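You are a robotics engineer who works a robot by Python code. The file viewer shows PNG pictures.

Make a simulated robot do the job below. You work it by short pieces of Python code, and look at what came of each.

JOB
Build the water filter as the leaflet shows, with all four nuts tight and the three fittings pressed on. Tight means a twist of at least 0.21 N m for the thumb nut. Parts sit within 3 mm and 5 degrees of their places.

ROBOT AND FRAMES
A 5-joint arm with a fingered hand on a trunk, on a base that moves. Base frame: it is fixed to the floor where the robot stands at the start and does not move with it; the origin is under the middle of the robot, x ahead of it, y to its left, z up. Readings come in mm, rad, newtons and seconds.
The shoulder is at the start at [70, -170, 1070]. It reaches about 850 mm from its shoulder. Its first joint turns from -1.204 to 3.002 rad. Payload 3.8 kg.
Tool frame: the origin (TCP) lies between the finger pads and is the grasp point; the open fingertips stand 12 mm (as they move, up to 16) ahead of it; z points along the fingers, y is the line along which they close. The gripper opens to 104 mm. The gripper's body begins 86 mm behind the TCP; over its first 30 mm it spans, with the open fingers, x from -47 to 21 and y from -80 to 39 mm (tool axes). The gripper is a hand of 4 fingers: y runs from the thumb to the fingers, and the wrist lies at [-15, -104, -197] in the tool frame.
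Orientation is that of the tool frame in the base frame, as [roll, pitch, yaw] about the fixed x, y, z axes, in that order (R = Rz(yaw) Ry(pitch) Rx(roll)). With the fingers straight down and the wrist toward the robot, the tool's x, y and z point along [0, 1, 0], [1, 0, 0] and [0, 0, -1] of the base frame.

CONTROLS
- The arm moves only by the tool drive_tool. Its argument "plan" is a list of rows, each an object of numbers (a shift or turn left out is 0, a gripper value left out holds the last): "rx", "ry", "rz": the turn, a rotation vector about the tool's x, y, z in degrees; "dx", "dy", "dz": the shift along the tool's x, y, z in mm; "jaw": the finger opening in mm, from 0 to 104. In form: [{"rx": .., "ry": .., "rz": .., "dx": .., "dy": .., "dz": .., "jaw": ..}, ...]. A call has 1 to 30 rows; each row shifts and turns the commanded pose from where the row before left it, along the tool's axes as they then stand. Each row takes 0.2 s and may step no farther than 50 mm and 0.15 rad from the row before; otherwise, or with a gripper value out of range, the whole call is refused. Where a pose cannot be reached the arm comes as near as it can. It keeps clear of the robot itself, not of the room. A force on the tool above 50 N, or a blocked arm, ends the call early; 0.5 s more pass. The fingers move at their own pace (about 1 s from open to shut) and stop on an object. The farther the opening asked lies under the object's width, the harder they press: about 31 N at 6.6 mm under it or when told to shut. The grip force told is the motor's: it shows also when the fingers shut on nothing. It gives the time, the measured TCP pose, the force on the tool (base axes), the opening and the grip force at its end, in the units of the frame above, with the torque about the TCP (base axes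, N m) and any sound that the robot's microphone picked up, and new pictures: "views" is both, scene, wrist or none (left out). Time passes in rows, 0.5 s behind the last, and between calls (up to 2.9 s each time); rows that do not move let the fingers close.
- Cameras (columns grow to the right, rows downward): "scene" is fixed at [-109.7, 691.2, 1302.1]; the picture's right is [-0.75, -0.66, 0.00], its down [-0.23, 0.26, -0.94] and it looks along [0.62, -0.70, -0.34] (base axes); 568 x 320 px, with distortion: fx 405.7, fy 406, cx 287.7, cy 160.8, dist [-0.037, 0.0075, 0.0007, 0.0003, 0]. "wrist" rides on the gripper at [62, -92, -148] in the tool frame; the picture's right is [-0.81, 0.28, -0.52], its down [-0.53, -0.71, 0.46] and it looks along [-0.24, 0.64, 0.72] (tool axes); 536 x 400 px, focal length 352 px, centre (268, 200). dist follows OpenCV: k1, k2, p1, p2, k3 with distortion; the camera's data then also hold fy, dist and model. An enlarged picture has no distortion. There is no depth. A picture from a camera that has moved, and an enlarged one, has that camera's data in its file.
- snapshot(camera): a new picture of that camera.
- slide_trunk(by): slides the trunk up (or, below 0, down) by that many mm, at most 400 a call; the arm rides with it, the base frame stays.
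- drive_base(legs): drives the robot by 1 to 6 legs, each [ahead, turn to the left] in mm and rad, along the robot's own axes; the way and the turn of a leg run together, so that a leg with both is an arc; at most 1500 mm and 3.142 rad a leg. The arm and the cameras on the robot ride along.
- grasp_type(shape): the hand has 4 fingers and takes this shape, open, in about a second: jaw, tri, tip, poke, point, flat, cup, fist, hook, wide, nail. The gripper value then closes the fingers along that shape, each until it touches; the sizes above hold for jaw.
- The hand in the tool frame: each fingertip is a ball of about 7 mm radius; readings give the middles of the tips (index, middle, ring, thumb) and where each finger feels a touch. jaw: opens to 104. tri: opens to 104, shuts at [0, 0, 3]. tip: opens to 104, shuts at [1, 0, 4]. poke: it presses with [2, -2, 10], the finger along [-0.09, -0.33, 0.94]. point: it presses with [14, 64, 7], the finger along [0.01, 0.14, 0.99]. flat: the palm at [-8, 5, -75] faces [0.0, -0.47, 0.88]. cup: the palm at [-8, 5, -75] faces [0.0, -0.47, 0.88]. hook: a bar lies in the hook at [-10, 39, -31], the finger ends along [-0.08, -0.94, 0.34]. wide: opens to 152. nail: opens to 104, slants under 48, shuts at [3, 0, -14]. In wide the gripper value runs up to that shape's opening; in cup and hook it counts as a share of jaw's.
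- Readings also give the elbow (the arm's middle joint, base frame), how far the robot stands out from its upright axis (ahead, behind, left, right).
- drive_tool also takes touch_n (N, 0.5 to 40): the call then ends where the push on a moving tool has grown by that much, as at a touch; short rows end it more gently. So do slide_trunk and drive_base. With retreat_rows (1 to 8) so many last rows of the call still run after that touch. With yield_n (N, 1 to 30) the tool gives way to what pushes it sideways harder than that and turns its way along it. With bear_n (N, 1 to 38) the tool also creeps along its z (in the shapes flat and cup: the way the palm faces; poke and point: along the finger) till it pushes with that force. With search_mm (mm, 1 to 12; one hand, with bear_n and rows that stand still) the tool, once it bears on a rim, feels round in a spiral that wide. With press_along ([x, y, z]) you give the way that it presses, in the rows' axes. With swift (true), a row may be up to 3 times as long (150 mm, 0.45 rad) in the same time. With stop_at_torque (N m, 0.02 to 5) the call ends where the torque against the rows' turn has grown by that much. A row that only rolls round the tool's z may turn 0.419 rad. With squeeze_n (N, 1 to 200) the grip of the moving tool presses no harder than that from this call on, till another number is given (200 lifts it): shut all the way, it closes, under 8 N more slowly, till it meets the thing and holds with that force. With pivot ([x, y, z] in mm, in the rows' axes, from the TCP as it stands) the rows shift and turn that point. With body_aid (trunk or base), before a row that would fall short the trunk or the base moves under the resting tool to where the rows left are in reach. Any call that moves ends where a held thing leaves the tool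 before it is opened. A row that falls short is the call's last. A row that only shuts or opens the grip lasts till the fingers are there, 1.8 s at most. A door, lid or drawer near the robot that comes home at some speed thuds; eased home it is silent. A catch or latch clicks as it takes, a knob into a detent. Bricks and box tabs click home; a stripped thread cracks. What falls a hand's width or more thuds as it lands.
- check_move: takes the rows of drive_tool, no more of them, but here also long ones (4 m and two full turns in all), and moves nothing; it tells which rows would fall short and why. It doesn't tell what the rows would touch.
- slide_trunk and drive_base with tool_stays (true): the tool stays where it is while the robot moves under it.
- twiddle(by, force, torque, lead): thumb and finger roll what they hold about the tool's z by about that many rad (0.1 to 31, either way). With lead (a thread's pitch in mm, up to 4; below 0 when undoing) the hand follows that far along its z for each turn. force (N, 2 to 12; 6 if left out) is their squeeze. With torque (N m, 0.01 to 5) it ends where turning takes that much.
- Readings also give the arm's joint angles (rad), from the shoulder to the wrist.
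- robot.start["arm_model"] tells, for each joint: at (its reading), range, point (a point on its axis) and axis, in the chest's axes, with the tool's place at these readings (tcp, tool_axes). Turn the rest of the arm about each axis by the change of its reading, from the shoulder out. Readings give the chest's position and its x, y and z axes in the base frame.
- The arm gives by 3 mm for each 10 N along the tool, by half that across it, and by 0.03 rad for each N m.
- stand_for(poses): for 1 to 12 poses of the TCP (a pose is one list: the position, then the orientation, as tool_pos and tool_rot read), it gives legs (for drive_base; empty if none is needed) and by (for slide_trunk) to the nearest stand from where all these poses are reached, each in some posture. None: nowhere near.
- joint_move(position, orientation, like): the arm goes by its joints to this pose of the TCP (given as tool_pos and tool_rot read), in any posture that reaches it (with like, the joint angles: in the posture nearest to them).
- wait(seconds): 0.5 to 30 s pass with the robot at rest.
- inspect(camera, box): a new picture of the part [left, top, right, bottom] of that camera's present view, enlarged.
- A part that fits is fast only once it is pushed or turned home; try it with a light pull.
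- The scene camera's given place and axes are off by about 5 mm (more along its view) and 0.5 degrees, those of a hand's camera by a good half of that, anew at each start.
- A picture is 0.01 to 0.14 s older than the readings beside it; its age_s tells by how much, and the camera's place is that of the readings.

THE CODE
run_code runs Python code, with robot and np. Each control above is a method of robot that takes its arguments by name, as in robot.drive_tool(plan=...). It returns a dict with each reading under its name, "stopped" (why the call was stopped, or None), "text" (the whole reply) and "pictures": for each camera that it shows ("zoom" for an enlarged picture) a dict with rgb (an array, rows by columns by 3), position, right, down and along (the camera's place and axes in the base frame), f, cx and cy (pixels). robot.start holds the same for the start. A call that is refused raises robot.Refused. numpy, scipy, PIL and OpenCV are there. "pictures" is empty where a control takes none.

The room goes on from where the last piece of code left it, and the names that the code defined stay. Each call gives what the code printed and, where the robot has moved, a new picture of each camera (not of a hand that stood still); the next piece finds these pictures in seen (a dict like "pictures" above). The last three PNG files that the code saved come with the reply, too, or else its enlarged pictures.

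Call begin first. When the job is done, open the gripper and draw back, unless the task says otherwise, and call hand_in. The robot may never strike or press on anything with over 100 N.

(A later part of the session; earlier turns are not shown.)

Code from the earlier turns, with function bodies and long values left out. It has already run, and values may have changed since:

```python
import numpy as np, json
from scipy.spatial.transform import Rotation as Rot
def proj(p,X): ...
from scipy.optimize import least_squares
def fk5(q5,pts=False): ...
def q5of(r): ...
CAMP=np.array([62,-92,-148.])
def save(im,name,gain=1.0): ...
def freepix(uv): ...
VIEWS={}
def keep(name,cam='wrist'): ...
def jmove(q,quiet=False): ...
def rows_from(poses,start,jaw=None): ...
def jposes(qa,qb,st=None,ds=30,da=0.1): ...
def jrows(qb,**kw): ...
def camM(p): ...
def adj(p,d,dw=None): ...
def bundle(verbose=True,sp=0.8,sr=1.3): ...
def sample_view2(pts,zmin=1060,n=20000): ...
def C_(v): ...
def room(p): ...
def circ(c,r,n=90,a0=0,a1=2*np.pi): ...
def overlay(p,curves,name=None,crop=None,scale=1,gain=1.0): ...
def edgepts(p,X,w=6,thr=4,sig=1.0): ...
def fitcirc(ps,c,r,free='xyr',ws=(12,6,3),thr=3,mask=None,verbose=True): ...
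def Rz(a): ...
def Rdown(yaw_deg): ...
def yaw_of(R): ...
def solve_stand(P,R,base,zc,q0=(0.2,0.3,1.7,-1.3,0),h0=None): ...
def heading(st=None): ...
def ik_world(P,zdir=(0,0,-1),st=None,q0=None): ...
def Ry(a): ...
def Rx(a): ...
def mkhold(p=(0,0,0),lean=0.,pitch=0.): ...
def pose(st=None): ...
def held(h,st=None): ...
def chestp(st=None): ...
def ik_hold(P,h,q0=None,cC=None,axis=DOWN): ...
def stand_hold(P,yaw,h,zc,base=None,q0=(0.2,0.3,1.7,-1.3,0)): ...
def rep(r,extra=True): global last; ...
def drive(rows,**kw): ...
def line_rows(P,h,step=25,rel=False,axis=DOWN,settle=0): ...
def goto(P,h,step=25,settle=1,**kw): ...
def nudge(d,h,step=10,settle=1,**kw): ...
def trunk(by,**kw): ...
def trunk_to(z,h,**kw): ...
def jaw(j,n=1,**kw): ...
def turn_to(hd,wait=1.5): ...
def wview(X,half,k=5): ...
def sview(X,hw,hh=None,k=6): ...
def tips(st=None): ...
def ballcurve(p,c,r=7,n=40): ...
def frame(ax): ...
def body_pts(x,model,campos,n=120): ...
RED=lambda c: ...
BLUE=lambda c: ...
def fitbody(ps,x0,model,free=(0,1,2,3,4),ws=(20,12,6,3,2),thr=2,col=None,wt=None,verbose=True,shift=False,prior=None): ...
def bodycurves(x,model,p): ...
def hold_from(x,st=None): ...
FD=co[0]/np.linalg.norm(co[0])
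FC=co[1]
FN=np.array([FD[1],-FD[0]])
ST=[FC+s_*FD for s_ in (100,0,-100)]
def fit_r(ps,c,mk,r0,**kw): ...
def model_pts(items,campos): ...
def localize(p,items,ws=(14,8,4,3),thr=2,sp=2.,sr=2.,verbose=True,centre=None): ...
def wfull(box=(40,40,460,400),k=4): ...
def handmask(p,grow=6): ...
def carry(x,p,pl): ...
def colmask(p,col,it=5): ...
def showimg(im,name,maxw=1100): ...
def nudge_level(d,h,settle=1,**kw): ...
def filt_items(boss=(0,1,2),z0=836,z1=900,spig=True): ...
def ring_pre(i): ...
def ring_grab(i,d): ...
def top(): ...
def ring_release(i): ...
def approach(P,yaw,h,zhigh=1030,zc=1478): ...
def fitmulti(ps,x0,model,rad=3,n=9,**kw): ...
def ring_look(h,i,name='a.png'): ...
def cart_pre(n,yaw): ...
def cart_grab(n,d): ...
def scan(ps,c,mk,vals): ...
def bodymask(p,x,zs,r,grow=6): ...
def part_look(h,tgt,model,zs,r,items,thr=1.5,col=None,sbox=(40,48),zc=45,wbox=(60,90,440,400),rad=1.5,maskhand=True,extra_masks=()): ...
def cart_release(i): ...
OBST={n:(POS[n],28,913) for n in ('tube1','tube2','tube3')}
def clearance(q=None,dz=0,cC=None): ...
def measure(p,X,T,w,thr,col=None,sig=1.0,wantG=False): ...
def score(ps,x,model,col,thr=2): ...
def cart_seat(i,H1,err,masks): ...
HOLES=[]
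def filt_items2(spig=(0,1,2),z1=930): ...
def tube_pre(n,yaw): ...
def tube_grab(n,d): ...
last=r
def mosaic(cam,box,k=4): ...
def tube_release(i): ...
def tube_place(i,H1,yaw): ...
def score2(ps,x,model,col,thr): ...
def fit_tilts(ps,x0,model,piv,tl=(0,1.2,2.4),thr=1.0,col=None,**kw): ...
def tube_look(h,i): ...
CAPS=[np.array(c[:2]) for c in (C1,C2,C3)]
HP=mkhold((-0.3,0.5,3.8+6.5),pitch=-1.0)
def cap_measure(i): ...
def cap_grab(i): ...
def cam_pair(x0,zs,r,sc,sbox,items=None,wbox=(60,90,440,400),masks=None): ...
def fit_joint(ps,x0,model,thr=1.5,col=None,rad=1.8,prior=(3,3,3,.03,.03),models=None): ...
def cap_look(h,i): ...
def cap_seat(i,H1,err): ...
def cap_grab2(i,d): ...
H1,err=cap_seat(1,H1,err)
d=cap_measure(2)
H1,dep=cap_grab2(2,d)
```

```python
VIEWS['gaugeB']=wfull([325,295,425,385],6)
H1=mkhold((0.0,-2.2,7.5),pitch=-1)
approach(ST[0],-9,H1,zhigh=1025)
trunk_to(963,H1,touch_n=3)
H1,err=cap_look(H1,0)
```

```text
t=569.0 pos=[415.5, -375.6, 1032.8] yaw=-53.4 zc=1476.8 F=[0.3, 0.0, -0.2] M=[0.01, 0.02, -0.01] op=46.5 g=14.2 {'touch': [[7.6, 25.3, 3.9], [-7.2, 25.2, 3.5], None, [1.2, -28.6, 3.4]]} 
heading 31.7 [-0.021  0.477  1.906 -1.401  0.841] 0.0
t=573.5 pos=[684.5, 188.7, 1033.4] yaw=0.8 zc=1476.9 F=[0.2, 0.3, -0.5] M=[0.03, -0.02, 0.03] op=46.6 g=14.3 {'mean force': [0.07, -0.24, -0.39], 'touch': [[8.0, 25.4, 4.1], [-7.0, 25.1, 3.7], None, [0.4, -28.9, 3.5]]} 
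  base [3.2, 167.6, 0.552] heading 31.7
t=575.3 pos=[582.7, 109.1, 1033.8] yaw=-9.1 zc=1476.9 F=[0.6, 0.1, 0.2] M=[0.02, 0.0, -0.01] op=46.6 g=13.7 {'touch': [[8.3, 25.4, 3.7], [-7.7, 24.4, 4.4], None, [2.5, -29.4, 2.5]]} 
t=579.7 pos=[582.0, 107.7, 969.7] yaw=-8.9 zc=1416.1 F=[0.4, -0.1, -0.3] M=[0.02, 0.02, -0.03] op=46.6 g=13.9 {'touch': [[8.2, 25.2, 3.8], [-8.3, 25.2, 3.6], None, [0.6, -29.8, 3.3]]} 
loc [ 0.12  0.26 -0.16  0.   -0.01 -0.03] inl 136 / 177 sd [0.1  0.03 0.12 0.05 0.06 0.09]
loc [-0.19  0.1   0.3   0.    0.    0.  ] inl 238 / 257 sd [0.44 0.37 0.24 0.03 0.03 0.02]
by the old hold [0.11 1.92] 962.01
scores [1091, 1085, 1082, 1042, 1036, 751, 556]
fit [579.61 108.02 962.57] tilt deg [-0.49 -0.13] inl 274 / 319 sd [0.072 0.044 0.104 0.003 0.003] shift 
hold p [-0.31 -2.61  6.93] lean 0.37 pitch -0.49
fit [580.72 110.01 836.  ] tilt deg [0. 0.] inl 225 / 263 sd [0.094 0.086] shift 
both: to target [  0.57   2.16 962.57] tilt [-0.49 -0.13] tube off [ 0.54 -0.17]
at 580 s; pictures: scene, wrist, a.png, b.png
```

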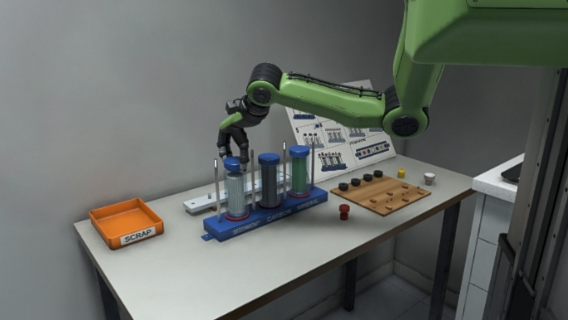

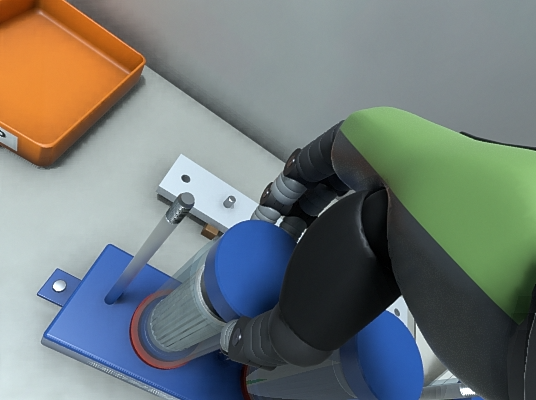

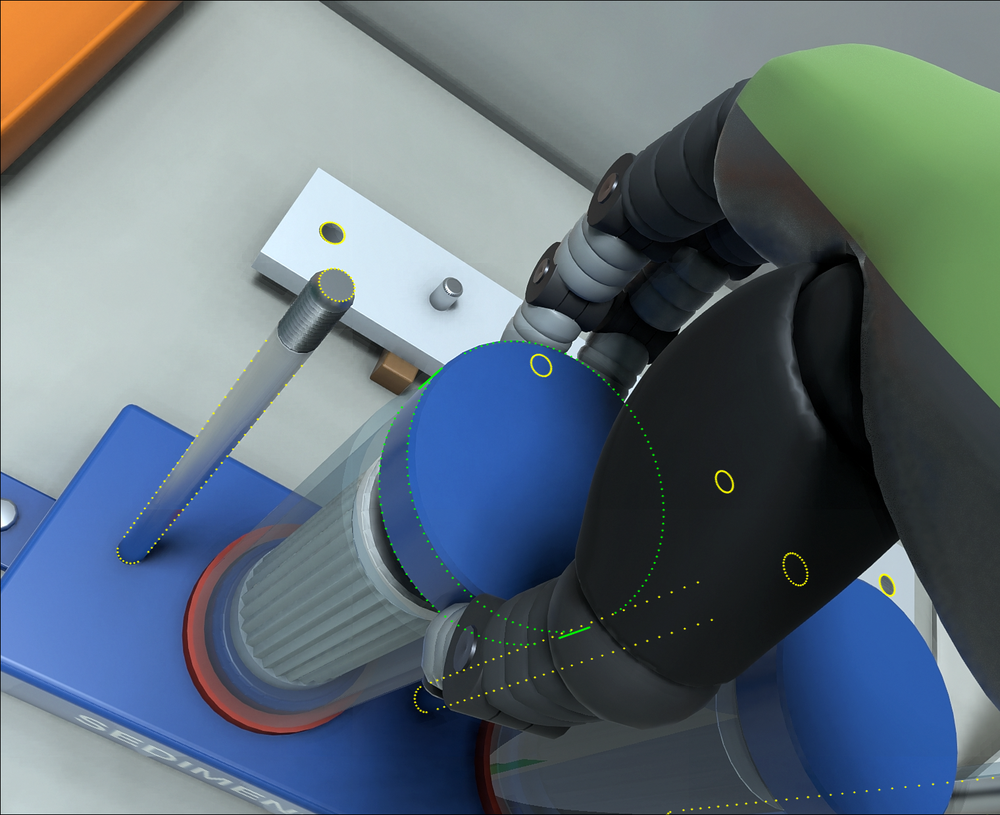

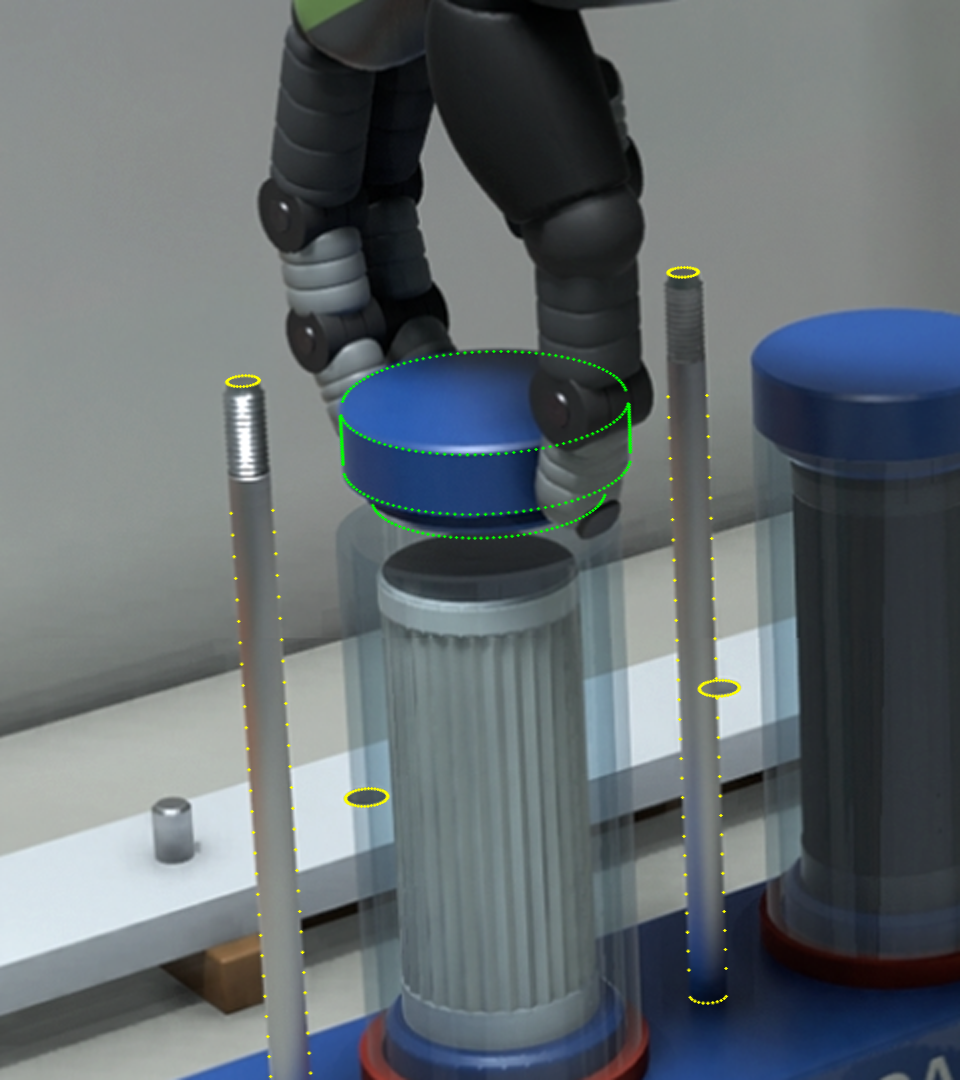

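```python
H1,err=cap_seat(0,H1,err)
```

```text
t=580.3 pos=[582.9, 110.5, 969.8] yaw=-8.9 zc=1416.1 F=[-0.6, -0.1, -0.2] M=[0.02, 0.02, -0.01] op=46.6 g=14.2 {'touch': [[7.4, 25.6, 4.4], [-7.6, 25.4, 4.5], None, [-0.1, -30.4, 3.2]]} 
loc [ 0.27 -0.3  -0.47 -1.09 -1.61 -0.83] inl 179 / 187 sd [0.12 0.05 0.14 0.28 0.32 0.29]
loc [-0.27  0.15  0.35  0.    0.   -0.  ] inl 236 / 255 sd [0.45 0.38 0.24 0.03 0.03 0.02]
by the old hold [-0.65  0.14] 962.56
scores [1013, 1002, 997, 962, 881, 815, 609]
fit [581.21 109.83 961.81] tilt deg [-0.74 -0.35] inl 235 / 304 sd [0.075 0.044 0.103 0.003 0.003] shift 
hold p [-0.46 -2.22  7.69] lean 0.57 pitch -0.26
fit [580.68 110.1  836.  ] tilt deg [0. 0.] inl 216 / 250 sd [0.098 0.092] shift 
both: to target [ -1.03   0.35 961.81] tilt [-0.74 -0.35] tube off [ 0.5  -0.08]
t=582.0 pos=[583.7, 111.4, 955.8] yaw=-8.9 zc=1401.7 F=[-0.2, -0.4, 1.0] M=[0.03, -0.05, -0.02] op=47.1 g=14.2 {'touch': [[7.7, 25.4, 3.8], [-6.7, 24.7, 3.3], None, [1.3, -28.7, 2.8]]} STOP: the force on the tool changed by as much as was asked; the commanded pose is now the measured one
loc [-0.07 -1.56  0.23 -0.02 -0.01 -0.01] inl 129 / 162 sd [0.1  0.04 0.14 0.06 0.05 0.05]
loc [-0.28  0.16  0.37  0.    0.   -0.  ] inl 238 / 255 sd [0.44 0.37 0.24 0.03 0.03 0.02]
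by the old hold [-1.32  0.48] 948.31
scores [1013, 1005, 1001, 895, 833, 799, 633]
fit [581.01 110.2  949.53] tilt deg [ 0.08 -0.4 ] inl 250 / 305 sd [0.064 0.039 0.083 0.003 0.003] shift 
hold p [-0.04 -2.75  6.46] lean 0.44 pitch -1.09
fit [580.58 110.5  836.  ] tilt deg [0. 0.] inl 167 / 228 sd [0.184 0.164] shift 
both: to target [ -0.83  -0.01 949.53] tilt [ 0.08 -0.4 ] tube off [0.4  0.32]
at 582 s; pictures: scene, wrist, a.png, b.png
```

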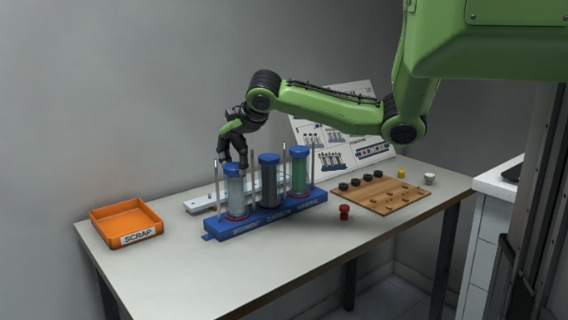

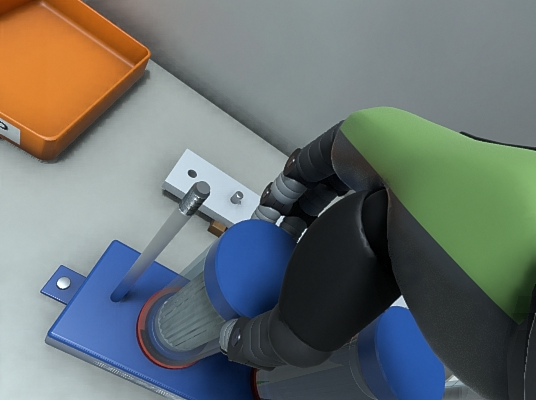

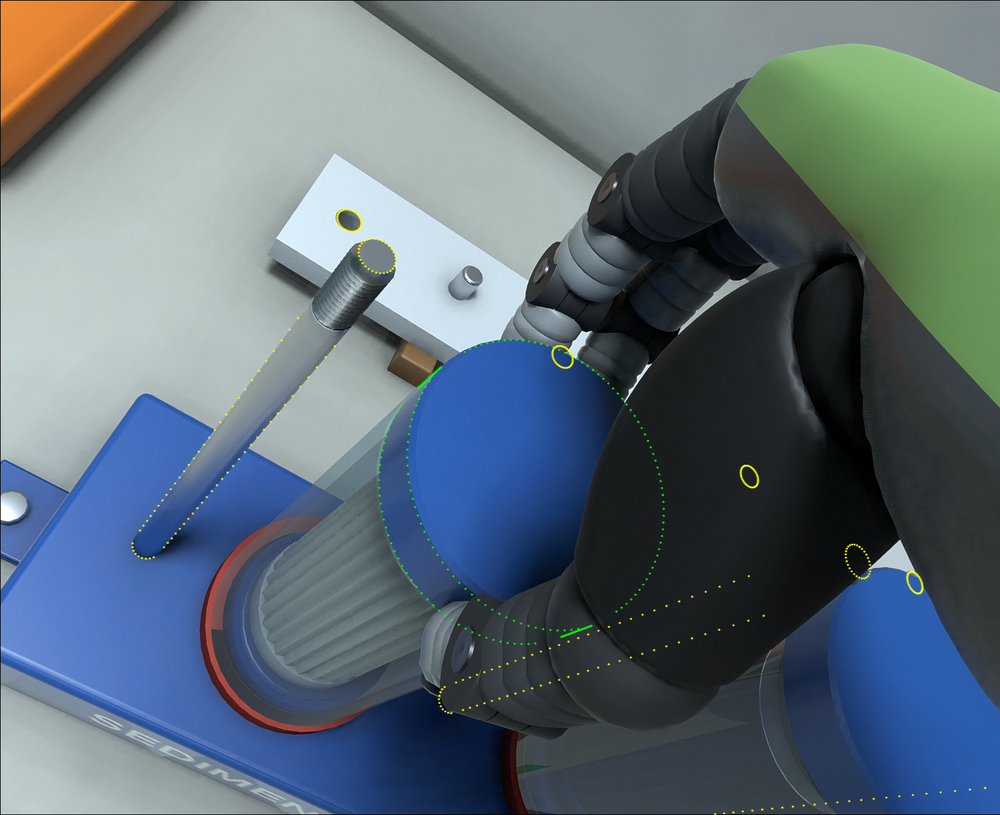

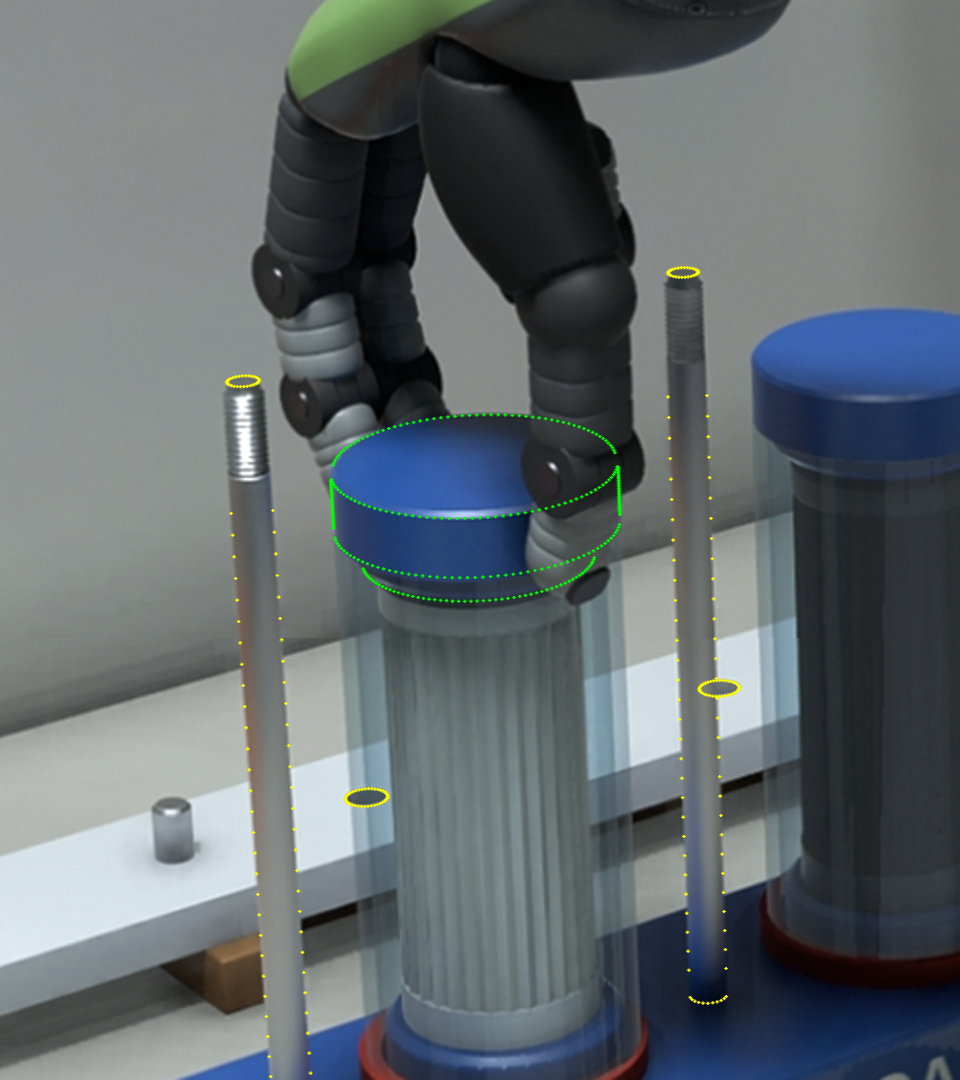

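```python
jaw(72,n=2)
trunk(45,touch_n=5)
top()
print(OBST)
print(robot.start['arm_model'])
```

```text
t=583.4 pos=[583.6, 111.2, 955.6] yaw=-8.9 zc=1401.7 F=[-0.5, 0.1, 0.7] M=[-0.06, 0.01, -0.01] op=72.0 g=0.1 {'mean force': [0.12, 0.04, 0.29]} 
t=586.8 pos=[582.7, 109.3, 1002.3] yaw=-8.9 zc=1446.6 F=[-0.3, -0.3, 0.5] M=[0.01, 0.0, -0.03] op=72.1 g=0.1  
t=587.9 pos=[584.1, 110.1, 1032.6] yaw=-9.2 zc=1477.1 F=[1.1, 0.1, 0.1] M=[0.01, 0.0, 0.0] op=72.1 g=0.0  
{'rod1': (array([587.965, 159.572]), 4, 991), 'rod2': (array([572.397,  60.791]), 4, 991), 'rod3': (array([556.829, -37.99 ]), 4, 991), 'rod4': (array([ 541.261, -136.771]), 4, 991)}
{'at': [2.21657, 0.91874, 0.0, 0.3749, 0.0, -1.94569, -0.91874], 'range': [[-1.15192, 2.96706], [-0.40143, 2.56563], [0.0, 0.0], [0.03491, 2.51327], [0.0, 0.0], [-2.00713, 2.00713], [-3.00197, 3.00197]], 'point': [[70.0, -100.1, 0.1], [70.0, -169.3, 0.1], [119.3, -250.2, 37.3], [216.7, -439.1, 147.9], [259.5, -514.8, 187.2], [303.9, -657.3, 309.1], [337.0, -657.3, 265.2]], 'axis': [[0.0, -1.0, 0.0003], [0.6018, -0.0002, -0.7987], [0.0, 0.0, 0.0], [-0.6348, -0.607, -0.4781], [0.0, 0.0, 0.0], [-0.6348, -0.607, -0.4781], [0.6018, -0.0003, -0.7986]], 'slides': [False, False, False, False, False, False, False], 'tcp': [408.4, -642.4, 111.9], 'tool_axes': [[0.0, 1.0, -0.0004], [1.0, 0.0, 0.0], [0.0, -0.0004, -1.0]]}
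at 588 s; pictures: scene, wrist
```

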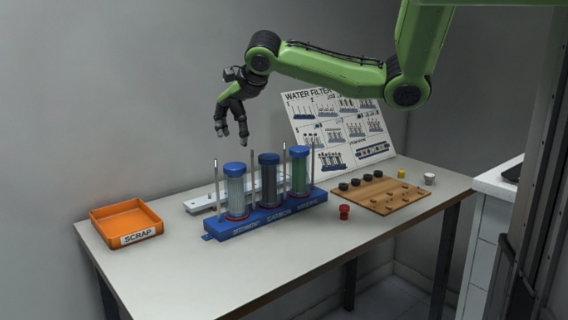

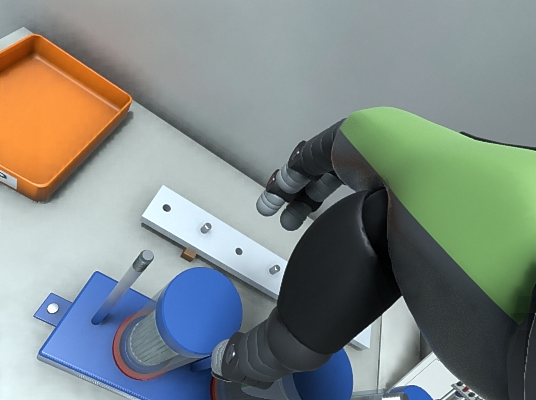

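```python
for i in range(3): OBST[f'cap{i}']=(np.array(ST[i]),28,963)
BC=np.mean([h[:2] for h in HOLES],0); print('bar centre',BC, (BC-FC)@FN,(BC-FC)@FD, FN,FD, CAMP)
print(chestp()[0])
for pitch in (0,-1,-4,4):
  hb=mkhold((0,0,4),pitch=pitch)
  for zc in (1478,1400,1340,1280,1220):
    hd,q,e=stand_hold([*BC,819],-9,hb,zc)
    cC=(np.array([*chestp()[0][:2],zc]),Rz(np.radians(hd)))
    t,R,P=fk5(q,True)
    print(pitch,zc,round(hd,1),q,round(e,1),'elbow',(cC[0]+cC[1]@P[2]).round(),'wrist',(cC[0]+cC[1]@P[3]).round(),clearance(q,0,cC)[:3])
s=sview(last['tool_pos']+np.array([-60,0,130]),75,70,4); showimg(s['rgb'],'a.png',900)
```

```text
bar centre [702.819 -10.521] 139.9333669689061 -0.13884614802290274 [ 0.988 -0.156] [0.156 0.988] [  62.  -92. -148.]
[   1.7  167.6 1477.1]
0 1478 33.0 [ 0.545  0.467  0.16  -0.186  0.61 ] 21.6 elbow [ 389.   35. 1234.] wrist [ 581.    7. 1025.] [(-12, 'cap0', 'cam'), (-12, 'cap1', 'flange'), (6, 'rod2', 'cam')]
0 1400 13.1 [ 0.674  0.228  0.465 -0.528  0.298] 0.0 elbow [ 349.   -5. 1160.] wrist [ 597.   -9. 1020.] [(2, 'cap1', 'flange'), (4, 'cap0', 'cam'), (4, 'rod3', 'wrist')]
0 1340 9.9 [ 0.595  0.196  0.854 -0.83   0.271] 0.0 elbow [ 319.  -16. 1081.] wrist [ 597.   -9. 1020.] [(1, 'rod3', 'forearm'), (2, 'cap1', 'flange'), (4, 'cap0', 'cam')]
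0 1280 7.9 [ 0.595  0.176  1.073 -1.044  0.244] 0.0 elbow [ 313.  -20. 1020.] wrist [ 597.   -9. 1020.] [(-7, 'rod3', 'forearm'), (2, 'cap1', 'flange'), (4, 'cap0', 'cam')]
0 1220 6.7 [ 0.632  0.163  1.225 -1.229  0.22 ] 0.0 elbow [318. -21. 967.] wrist [ 597.   -9. 1020.] [(-12, 'rod3', 'forearm'), (2, 'cap1', 'flange'), (4, 'cap0', 'cam')]
-1 1478 34.2 [ 0.522  0.482  0.166 -0.166  0.636] 19.1 elbow [ 389.   35. 1232.] wrist [ 579.    5. 1023.] [(-13, 'cap0', 'cam'), (-13, 'cap1', 'flange'), (5, 'rod2', 'cam')]
-1 1400 13.8 [ 0.633  0.241  0.53  -0.539  0.318] 0.0 elbow [ 342.   -7. 1152.] wrist [ 594.   -8. 1018.] [(-1, 'cap1', 'flange'), (1, 'rod3', 'wrist'), (2, 'cap0', 'cam')]
-1 1340 10.5 [ 0.571  0.207  0.886 -0.823  0.285] 0.0 elbow [ 315.  -18. 1077.] wrist [ 594.   -8. 1018.] [(-1, 'cap1', 'flange'), (-1, 'rod3', 'forearm'), (2, 'cap0', 'cam')]
-1 1280 8.4 [ 0.576  0.185  1.098 -1.034  0.254] 0.0 elbow [ 309.  -21. 1016.] wrist [ 594.   -8. 1018.] [(-8, 'rod3', 'forearm'), (-1, 'cap1', 'flange'), (2, 'cap0', 'cam')]
-1 1220 7.0 [ 0.615  0.171  1.247 -1.219  0.228] 0.0 elbow [314. -23. 964.] wrist [ 594.   -8. 1018.] [(-13, 'rod3', 'forearm'), (-1, 'cap1', 'flange'), (2, 'cap0', 'cam')]
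-4 1478 39.1 [ 0.425  0.542  0.191 -0.104  0.753] 11.1 elbow [ 387.   37. 1225.] wrist [ 575.    1. 1014.] [(-18, 'cap1', 'flange'), (-14, 'cap0', 'cam'), (-4, 'rod3', 'wrist')]
-4 1400 17.0 [ 0.517  0.294  0.688 -0.548  0.395] 0.0 elbow [ 325.  -14. 1132.] wrist [ 584.   -7. 1012.] [(-9, 'cap1', 'flange'), (-7, 'rod3', 'wrist'), (-4, 'cap0', 'cam')]
-4 1340 12.7 [ 0.497  0.249  0.975 -0.798  0.337] 0.0 elbow [ 304.  -24. 1065.] wrist [ 584.   -7. 1012.] [(-9, 'cap1', 'flange'), (-7, 'rod3', 'wrist'), (-4, 'cap0', 'cam')]
-4 1280 10.0 [ 0.517  0.218  1.169 -1.001  0.291] 0.0 elbow [ 299.  -26. 1007.] wrist [ 584.   -7. 1012.] [(-10, 'rod3', 'forearm'), (-9, 'cap1', 'flange'), (-4, 'cap0', 'cam')]
-4 1220 8.2 [ 0.563  0.196  1.31  -1.183  0.255] 0.0 elbow [305. -27. 954.] wrist [ 584.   -7. 1012.] [(-14, 'rod3', 'forearm'), (-9, 'cap1', 'flange'), (-4, 'cap0', 'cam')]
4 1478 29.6 [ 0.613  0.422  0.143 -0.263  0.532] 31.7 elbow [ 391.   34. 1242.] wrist [ 586.   10. 1036.] [(-5, 'cap0', 'cam'), (-4, 'cap1', 'flange'), (11, 'rod2', 'cam')]
4 1400 12.9 [ 0.856  0.222  0.123 -0.429  0.257] 3.1 elbow [ 387.    5. 1206.] wrist [ 609.   -9. 1028.] [(12, 'cap0', 'cam'), (12, 'cap1', 'flange'), (17, 'rod3', 'wrist')]
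4 1340 7.9 [ 0.692  0.16   0.712 -0.846  0.228] 0.0 elbow [ 336.  -12. 1101.] wrist [ 611.  -11. 1027.] [(10, 'rod3', 'forearm'), (14, 'cap0', 'cam'), (14, 'cap1', 'flange')]
4 1280 6.4 [ 0.672  0.146  0.966 -1.078  0.211] 0.0 elbow [ 327.  -16. 1036.] wrist [ 611.  -11. 1027.] [(1, 'rod3', 'forearm'), (14, 'cap0', 'cam'), (14, 'cap1', 'flange')]
4 1220 5.5 [ 0.699  0.138  1.131 -1.268  0.195] 0.0 elbow [330. -18. 982.] wrist [ 611.  -11. 1027.] [(-5, 'rod3', 'forearm'), (9, 'cap1', 'forearm'), (14, 'cap0', 'cam')]
at 588 s; pictures: a.png
```

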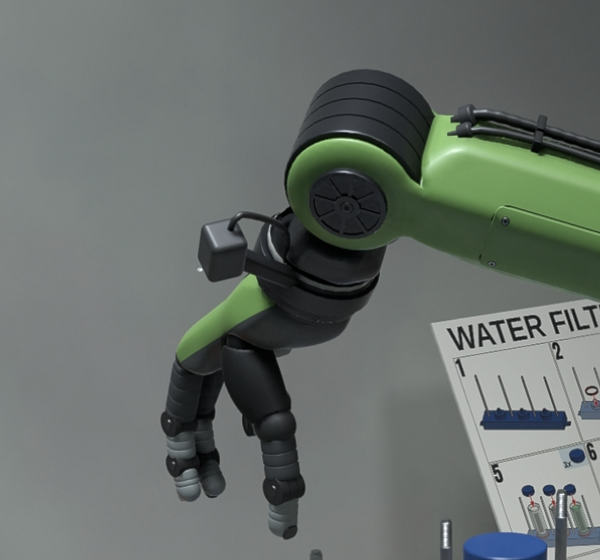

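```python
print(last['text'])
def armframes(q=None,cC=None):
    q=q5of(last) if q is None else q; c,C=cC or chestp()
    t,R,P=fk5(q,True); P=[c+C@a for a in P]; t=c+C@t; R=C@R
    f=P[3]-P[2]; f/=np.linalg.norm(f)
    a5=R@np.array([0,0.6018,0.7987])
    ax=np.cross(f,a5); ax/=np.linalg.norm(ax)
    if ax@R[:,0]<0: ax=-ax
    return t,R,P,f,ax,a5
t,R,P,f,ax,a5=armframes()
def circ3(c,n,r,k=60):
    n=n/np.linalg.norm(n); a=np.cross(n,[0.3,0.2,1]); a/=np.linalg.norm(a); b=np.cross(n,a)
    th=np.linspace(0,2*np.pi,k); return c+r*(np.outer(np.cos(th),a)+np.outer(np.sin(th),b))
s=sview(P[3]+np.array([-60,0,-30]),75,55,6)
cur=[circ3(P[3]+ax*36,ax,35),circ3(P[3]-ax*36,ax,35),np.linspace(P[3],P[2],60),np.linspace(P[3],P[3]+a5*120,25),circ3(P[3]+a5*70,a5,38),np.array([t+R@CAMP])]
showimg(overlay(s,cur,gain=1.6),'a.png',1200)
print(ax,f)
```

```text
time: 587.9
tool_pos: [584.1, 110.1, 1032.6]
tool_rot: [3.124, 0.003, 1.411]
wrist_force: [1.1, 0.1, 0.1]
moment: [0.01, 0.0, 0.0]
opening: 72.1
grasp_force: 0.0
shape: tri
fingertips: [[9.4, 43.2, 4.6], [-9.5, 42.7, 4.2], [-25.7, -7.1, -55.1], [0.4, -44.1, 3.1]]
joint angles: [-0.017, 0.48, 0.0, 1.909, 0.0, -1.41, 0.84]
elbow: [253.0, -60.7, 1173.9]
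trunk travel left (down, up): [-930.0, 10.0]
robot x, y, heading: [3.2, 167.6, 0.552]
stands out: [520.0, 272.0, 309.0, 415.0]
chest position: [1.7, 167.6, 1477.1]
chest axes: [[0.8505, 0.526, -0.0002], [-0.526, 0.8505, 0.0005], [0.0004, -0.0003, 1.0]]
[-0.473  0.75  -0.462] [0.774 0.605 0.189]
at 588 s; pictures: a.png
```

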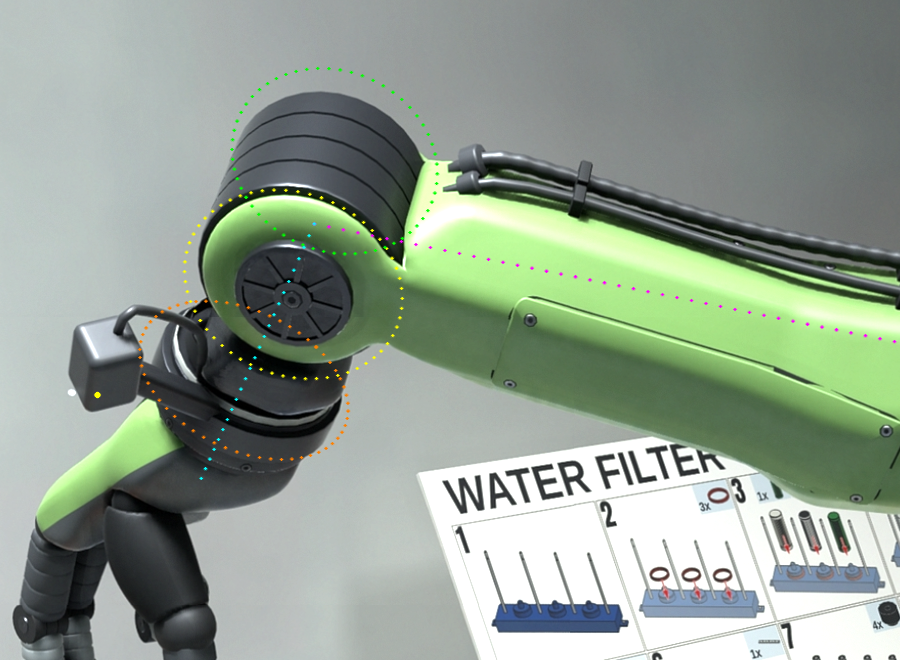

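```python
def armcloud(q=None,cC=None):
    t,R,P,f,ax,a5=armframes(q,cC); out={}
    out['wrist']=np.vstack([circ3(P[3]+ax*s_,ax,35,48) for s_ in np.linspace(-40,46,23)])
    n=np.cross(f,ax); L=np.linalg.norm(P[3]-P[2]); pts=[]
    for s_ in np.linspace(0,L,80):
        ht=28+16*min(1,s_/(0.6*L)); c=P[3]-f*s_
        for w in np.linspace(-42,46,23): pts+= [c+ax*w+n*ht,c+ax*w-n*ht]
    out['forearm']=np.array(pts)
    out['flange']=np.vstack([circ3(P[3]+a5*s_,a5,37,48) for s_ in np.linspace(25,90,14)])
    g=np.random.RandomState(0).randn(400,3); g/=np.linalg.norm(g,axis=1)[:,None]
    out['cam']=t+R@(CAMP-10*np.array([-.24,.64,.72]))+22*g
    out['body']=np.array([t+R@np.array([x,y,z]) for x in np.linspace(-47,21,12) for y in (-80,39) for z in (-86,-100,-116)])
    return out
def clear2(q=None,cC=None,n=4,extra={}):
    A=armcloud(q,cC); out=[]
    for nm,X in A.items():
        out.append(min((round(float(np.hypot(np.maximum(np.linalg.norm(X[:,:2]-xy,axis=1)-r_,0),np.maximum(X[:,2]-zt,0)).min()),1),k,nm) for k,(xy,r_,zt) in {**OBST,**extra}.items()))
    return sorted(out)[:n]
A=armcloud(); showimg(overlay(s,[v[::5] for v in A.values()],gain=1.6),'a.png',1200)
for pitch in (0,2,4,6):
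  for px in (0,-8):
    hb=mkhold((px,0,4),pitch=pitch)
    for zc in (1410,1380,1350):
      hd,q,e=stand_hold([*BC,819],-9,hb,zc)
      cC=(np.array([*chestp()[0][:2],zc]),Rz(np.radians(hd)))
      print(pitch,px,zc,round(hd,1),q,round(e,1),clear2(q,cC))
```

```text
0 0 1410 14.0 [ 0.72   0.239  0.327 -0.437  0.3  ] 0.0 [(5.0, 'cap1', 'flange'), (9.0, 'cap0', 'cam'), (15.3, 'cap1', 'wrist'), (20.2, 'rod3', 'forearm')]
0 0 1380 11.7 [ 0.63   0.215  0.634 -0.65   0.29 ] 0.0 [(5.0, 'cap1', 'flange'), (9.0, 'cap0', 'cam'), (15.3, 'rod3', 'forearm'), (15.5, 'cap1', 'wrist')]
0 0 1350 10.3 [ 0.6    0.2    0.807 -0.789  0.276] 0.0 [(5.0, 'cap1', 'flange'), (9.0, 'cap0', 'cam'), (10.9, 'rod3', 'forearm'), (15.6, 'rod3', 'wrist')]
0 -8 1410 15.5 [ 0.674  0.253  0.411 -0.482  0.332] 0.0 [(4.0, 'cap1', 'flange'), (4.8, 'cap0', 'cam'), (15.6, 'cap1', 'wrist'), (19.4, 'rod2', 'forearm')]
0 -8 1380 13.4 [ 0.606  0.231  0.671 -0.669  0.318] 0.0 [(4.0, 'cap1', 'flange'), (4.8, 'cap0', 'cam'), (16.1, 'cap1', 'wrist'), (17.2, 'rod3', 'forearm')]
0 -8 1350 11.8 [ 0.581  0.216  0.834 -0.803  0.302] 0.0 [(4.0, 'cap1', 'flange'), (4.8, 'cap0', 'cam'), (12.4, 'rod3', 'forearm'), (16.6, 'cap1', 'wrist')]
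2 0 1410 14.3 [ 0.822  0.242  0.128 -0.371  0.281] 2.3 [(10.1, 'cap1', 'flange'), (13.0, 'cap0', 'cam'), (20.9, 'cap1', 'wrist'), (25.9, 'rod2', 'forearm')]
2 0 1380 10.5 [ 0.695  0.194  0.532 -0.642  0.261] 0.0 [(11.2, 'cap1', 'flange'), (14.5, 'cap0', 'cam'), (21.2, 'rod3', 'forearm'), (21.4, 'cap1', 'wrist')]
2 0 1350 9.2 [ 0.65   0.18   0.735 -0.797  0.251] 0.0 [(11.2, 'cap1', 'flange'), (14.5, 'cap0', 'cam'), (15.7, 'rod3', 'forearm'), (21.7, 'cap1', 'wrist')]
2 -8 1410 15.3 [ 0.821  0.247  0.127 -0.372  0.293] 0.7 [(10.0, 'cap1', 'flange'), (10.1, 'cap0', 'cam'), (19.6, 'rod2', 'wrist'), (20.5, 'rod2', 'forearm')]
2 -8 1380 12.0 [ 0.67   0.208  0.575 -0.664  0.287] 0.0 [(10.2, 'cap1', 'flange'), (10.6, 'cap0', 'cam'), (19.9, 'rod2', 'wrist'), (20.1, 'rod2', 'forearm')]
2 -8 1350 10.6 [ 0.632  0.194  0.764 -0.812  0.275] 0.0 [(10.2, 'cap1', 'flange'), (10.6, 'cap0', 'cam'), (17.1, 'rod3', 'forearm'), (19.6, 'rod2', 'wrist')]
4 0 1410 14.7 [ 0.832  0.247  0.123 -0.407  0.282] 6.3 [(13.9, 'cap1', 'flange'), (15.7, 'cap0', 'cam'), (25.0, 'rod2', 'wrist'), (26.7, 'rod2', 'forearm')]
4 0 1380 9.7 [ 0.775  0.179  0.393 -0.613  0.237] 0.0 [(17.5, 'cap1', 'flange'), (20.1, 'cap0', 'cam'), (27.2, 'cap1', 'wrist'), (28.1, 'rod3', 'forearm')]
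4 0 1350 8.2 [ 0.703  0.164  0.653 -0.799  0.231] 0.0 [(17.5, 'cap1', 'flange'), (20.1, 'cap0', 'cam'), (21.1, 'rod3', 'forearm'), (27.4, 'cap1', 'wrist')]
4 -8 1410 15.6 [ 0.831  0.251  0.122 -0.408  0.294] 4.8 [(13.4, 'cap0', 'cam'), (13.9, 'cap1', 'flange'), (19.5, 'rod2', 'wrist'), (22.0, 'rod2', 'forearm')]
4 -8 1380 11.0 [ 0.743  0.191  0.453 -0.645  0.26 ] 0.0 [(16.5, 'cap0', 'cam'), (16.5, 'cap1', 'flange'), (23.0, 'rod2', 'wrist'), (23.3, 'rod2', 'forearm')]
4 -8 1350 9.6 [ 0.685  0.176  0.684 -0.815  0.252] 0.0 [(16.5, 'cap0', 'cam'), (16.5, 'cap1', 'flange'), (21.5, 'rod2', 'forearm'), (22.9, 'rod2', 'wrist')]
6 0 1410 15.1 [ 0.843  0.251  0.118 -0.443  0.282] 10.6 [(17.7, 'cap1', 'flange'), (18.8, 'cap0', 'cam'), (25.8, 'rod2', 'wrist'), (28.6, 'rod2', 'forearm')]
6 0 1380 10.1 [ 0.909  0.185  0.122 -0.508  0.218] 0.9 [(23.3, 'cap1', 'flange'), (25.1, 'cap0', 'cam'), (32.9, 'rod2', 'wrist'), (34.6, 'rod2', 'forearm')]
6 0 1350 7.5 [ 0.763  0.151  0.554 -0.791  0.213] 0.0 [(23.8, 'cap1', 'flange'), (25.8, 'cap0', 'cam'), (27.1, 'rod3', 'forearm'), (33.5, 'cap1', 'wrist')]
6 -8 1410 15.9 [ 0.841  0.255  0.117 -0.444  0.294] 9.2 [(16.8, 'cap0', 'cam'), (17.8, 'cap1', 'flange'), (21.1, 'rod2', 'wrist'), (24.7, 'rod2', 'forearm')]
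6 -8 1380 10.6 [ 0.855  0.184  0.239 -0.573  0.236] 0.0 [(22.4, 'cap0', 'cam'), (22.9, 'cap1', 'flange'), (28.4, 'rod2', 'wrist'), (29.3, 'rod2', 'forearm')]
6 -8 1350 8.8 [ 0.742  0.162  0.591 -0.81   0.233] 0.0 [(22.4, 'cap0', 'cam'), (22.9, 'cap1', 'flange'), (25.1, 'rod2', 'forearm'), (28.4, 'rod2', 'wrist')]
at 588 s; pictures: a.png
```

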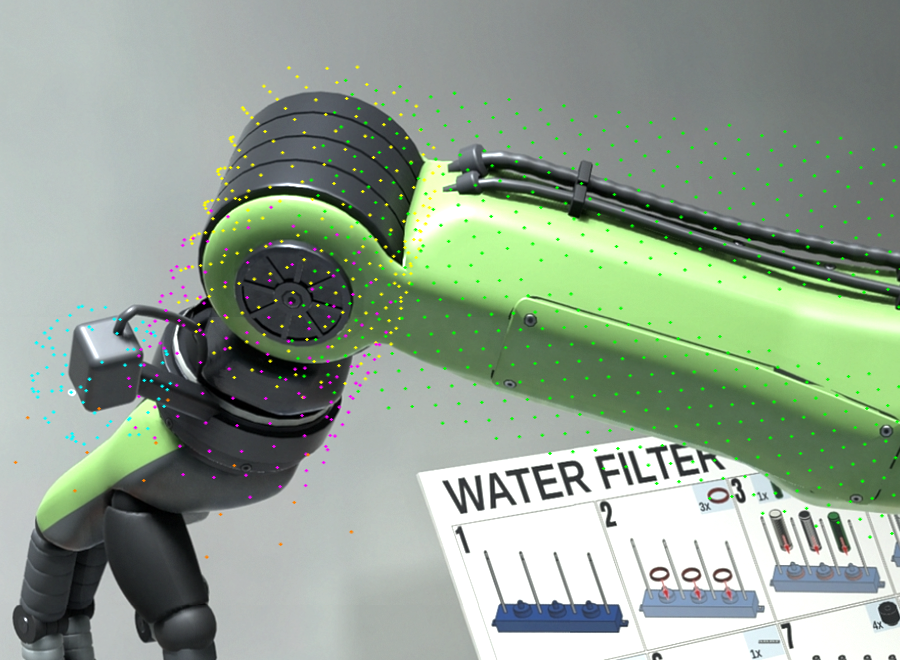

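```python
HB=mkhold((0,0,-1.5),pitch=1.5)   # held point: middle of the bar's top face
hd,q,e=stand_hold([*BC,825.6],-9,HB,1375); print(hd,q,e)
print(clear2(q,(np.array([*chestp()[0][:2],1375]),Rz(np.radians(hd)))))
turn_to(hd)
goto([*BC,1030],HB)
print(clear2())
goto([*BC,930],HB,step=20)
print(clear2())
BD=dict(L=168.,W=24.75,T=13.)
R_B0=np.c_[np.r_[FN,0],np.r_[FD,0],[0,0,1.]]
def barR(x): return Rot.from_rotvec(np.radians(x[3:6])).as_matrix()@R_B0
def bar_pts(x,cam,D=None,parts='thsb'):
    D=D or BD; L,W,T=D['L'],D['W'],D['T']; R=barR(x); cb=R.T@(cam-x[:3]); X=[];Tn=[]
    def seg(a,b,n):
        a=np.array(a,float);b=np.array(b,float); X.append(np.linspace(a,b,n)); Tn.append(np.tile((b-a)/np.linalg.norm(b-a),(n,1)))
    def cir(c,r,n):
        th=np.linspace(0,2*np.pi,n,endpoint=False); X.append(np.array(c)+r*np.c_[np.cos(th),np.sin(th),0*th]); Tn.append(np.c_[-np.sin(th),np.cos(th),0*th])
    if 't' in parts:
        for s_ in (-1,1): seg((s_*W,-L+3,0),(s_*W,L-3,0),90); seg((-W+2,s_*L,0),(W-2,s_*L,0),20)
    if 'h' in parts:
        for v in (-150,-50,50,150): cir((0,v,0),4.87,32)
    if 'b' in parts:
        for s_ in (-1,1):
            if s_*cb[0]>W+10: seg((s_*W,-L+3,-T),(s_*W,L-3,-T),90)
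            if s_*cb[1]>L+10: seg((-W+2,s_*L,-T),(W-2,s_*L,-T),20)
    return x[:3]+np.vstack(X)@R.T,np.vstack(Tn)@R.T
XB0=np.r_[BC,825.6,0,0,0]
p=wfull((0,60,536,400),3)
showimg(overlay(p,[bar_pts(XB0,p['position'])[0]]),'a.png',1400)
```

```text
10.468794548834268 [ 0.666  0.195  0.608 -0.681  0.266] 2.3983553476820867e-05
[(10.3, 'cap1', 'flange'), (13.7, 'cap0', 'cam'), (19.5, 'rod3', 'forearm'), (20.9, 'cap1', 'wrist')]
t=591.1 pos=[522.6, -95.4, 1033.9] yaw=-30.2 zc=1476.3 F=[-0.4, -0.2, -0.4] M=[-0.02, -0.03, 0.02] op=72.1 g=0.1 {'mean force': [0.19, 0.1, 0.3]} 
  base [1.5, 168.8, 0.185] heading 10.6
t=593.4 pos=[701.6, -10.0, 1029.1] yaw=-12.1 zc=1476.7 F=[0.4, 0.0, 0.5] M=[0.04, 0.01, -0.01] op=72.1 g=0.1  
[(137.5, 'rod3', 'body'), (157.4, 'rod3', 'flange'), (179.7, 'rod2', 'cam'), (197.5, 'rod2', 'forearm')]
t=595.2 pos=[704.9, -14.4, 926.7] yaw=-9.3 zc=1476.7 F=[-1.0, 0.3, 0.5] M=[0.01, 0.0, -0.01] op=72.1 g=0.0  
[(63.8, 'cap1', 'body'), (78.4, 'rod3', 'flange'), (82.5, 'rod2', 'cam'), (101.9, 'rod2', 'wrist')]
at 595 s; pictures: scene, wrist, a.png
```

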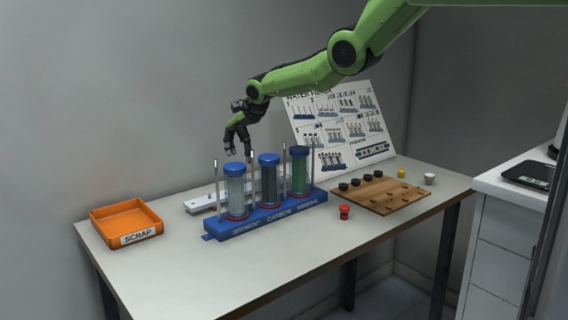

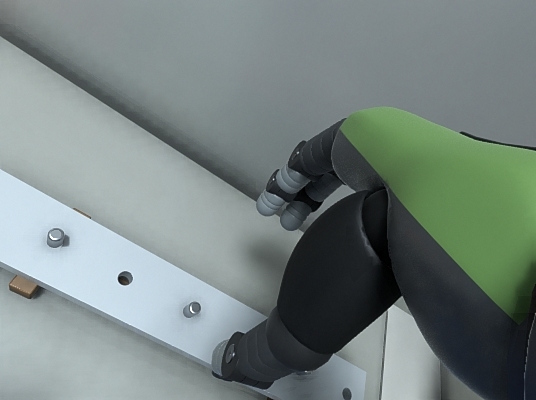

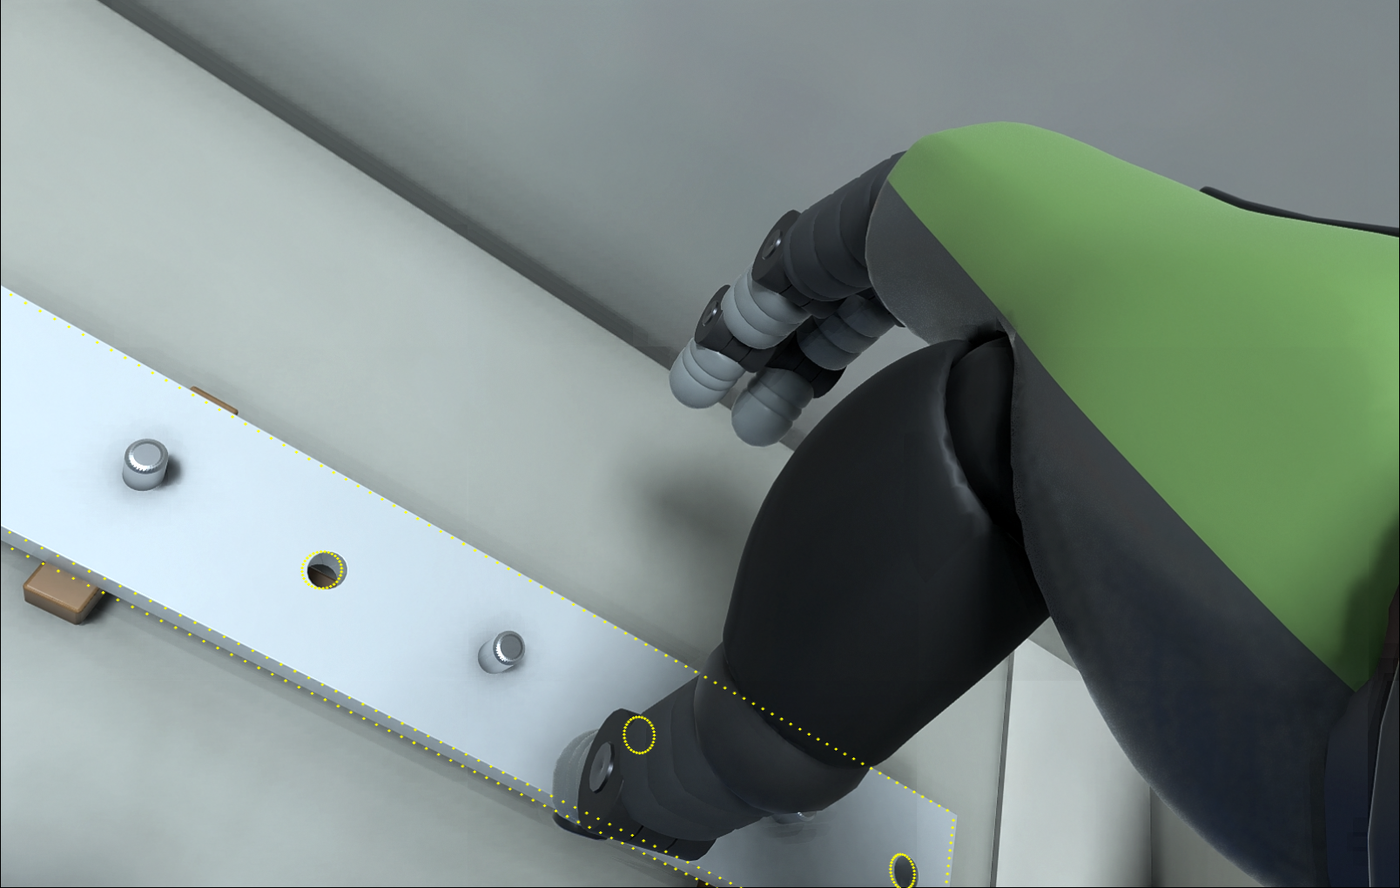

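```python
def fitbar(ps,x0,free=(0,1,2,3,4,5),dims=(),ws=(10,6,3,2),thr=1.5,prior=(3,3,3,2,2,2),parts='thb',verbose=True,D0=None):
    x=np.array(x0,float); D=dict(D0 or BD); free=list(free)
    def un(y):
        xx=np.array(x0,float); xx[free]=y[:len(free)]; DD=dict(D); DD.update(dict(zip(dims,y[len(free):]))); return xx,DD
    y=np.r_[x[free],[D[k] for k in dims]]
    for w in ws:
        xx,DD=un(y); M=[]
        for p in ps:
            X,T=bar_pts(xx,p['position'],DD,parts); front=((X-p['position'])@p['along'])>30
            X=np.where(front[:,None],X,p['position']+100*p['along']+500*p['right'])
            q,N,ok=measure(p,X,T,w,thr); M.append((q,N,ok&front))
        def f(y):
            x2,D2=un(y); r=[]
            for p,(q,N,ok) in zip(ps,M):
                X,T=bar_pts(x2,p['position'],D2,parts)
                if len(X)!=len(q): X=bar_pts(xx,p['position'],DD,parts)[0]
                r.append(((proj(p,X[ok])-q[ok])*N[ok]).sum(1))
            return np.r_[np.concatenate(r),((x2-x0)/np.array(prior))[free]*2]
        s=least_squares(f,y,loss='cauchy',f_scale=max(w/4,.8),x_scale='jac'); y=s.x
    xx,DD=un(y)
    if verbose: print('bar',xx.round(2),{k:round(DD[k],2) for k in dims},'inl',(abs(s.fun)<1.2).sum(),'/',len(s.fun),'sd',np.sqrt(np.diag(np.linalg.pinv(s.jac.T@s.jac))).round(2))
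    return xx,DD
p['mask']=handmask(p)
x,D=fitbar([p],XB0,free=(0,1,5),dims=('W','T','L'),D0=dict(BD,T=11))
showimg(overlay(p,[bar_pts(x,p['position'],D)[0]],crop=(0,300,1150,1020)),'a.png',1400)
s=sview([*HOLES[0][:2],820],30,18)
xs,Ds=fitbar([s],XB0,free=(0,1),dims=('T',),D0=dict(BD,T=11),prior=(.5,.5,1,1,1,1))
showimg(overlay(s,[bar_pts(xs,s['position'],Ds)[0]],scale=3),'b.png',1100)
```

```text
bar [703.01 -11.87 825.6    0.     0.    -0.11] {'W': np.float64(24.96), 'T': np.float64(11.92), 'L': np.float64(168.12)} inl 196 / 197 sd [0.03 0.07 0.02 0.02 0.21 0.14]
bar [702.73 -10.42 825.6    0.     0.     0.  ] {'T': np.float64(11.72)} inl 150 / 150 sd [0.12 0.1  0.12]
at 595 s; pictures: a.png, b.png
```

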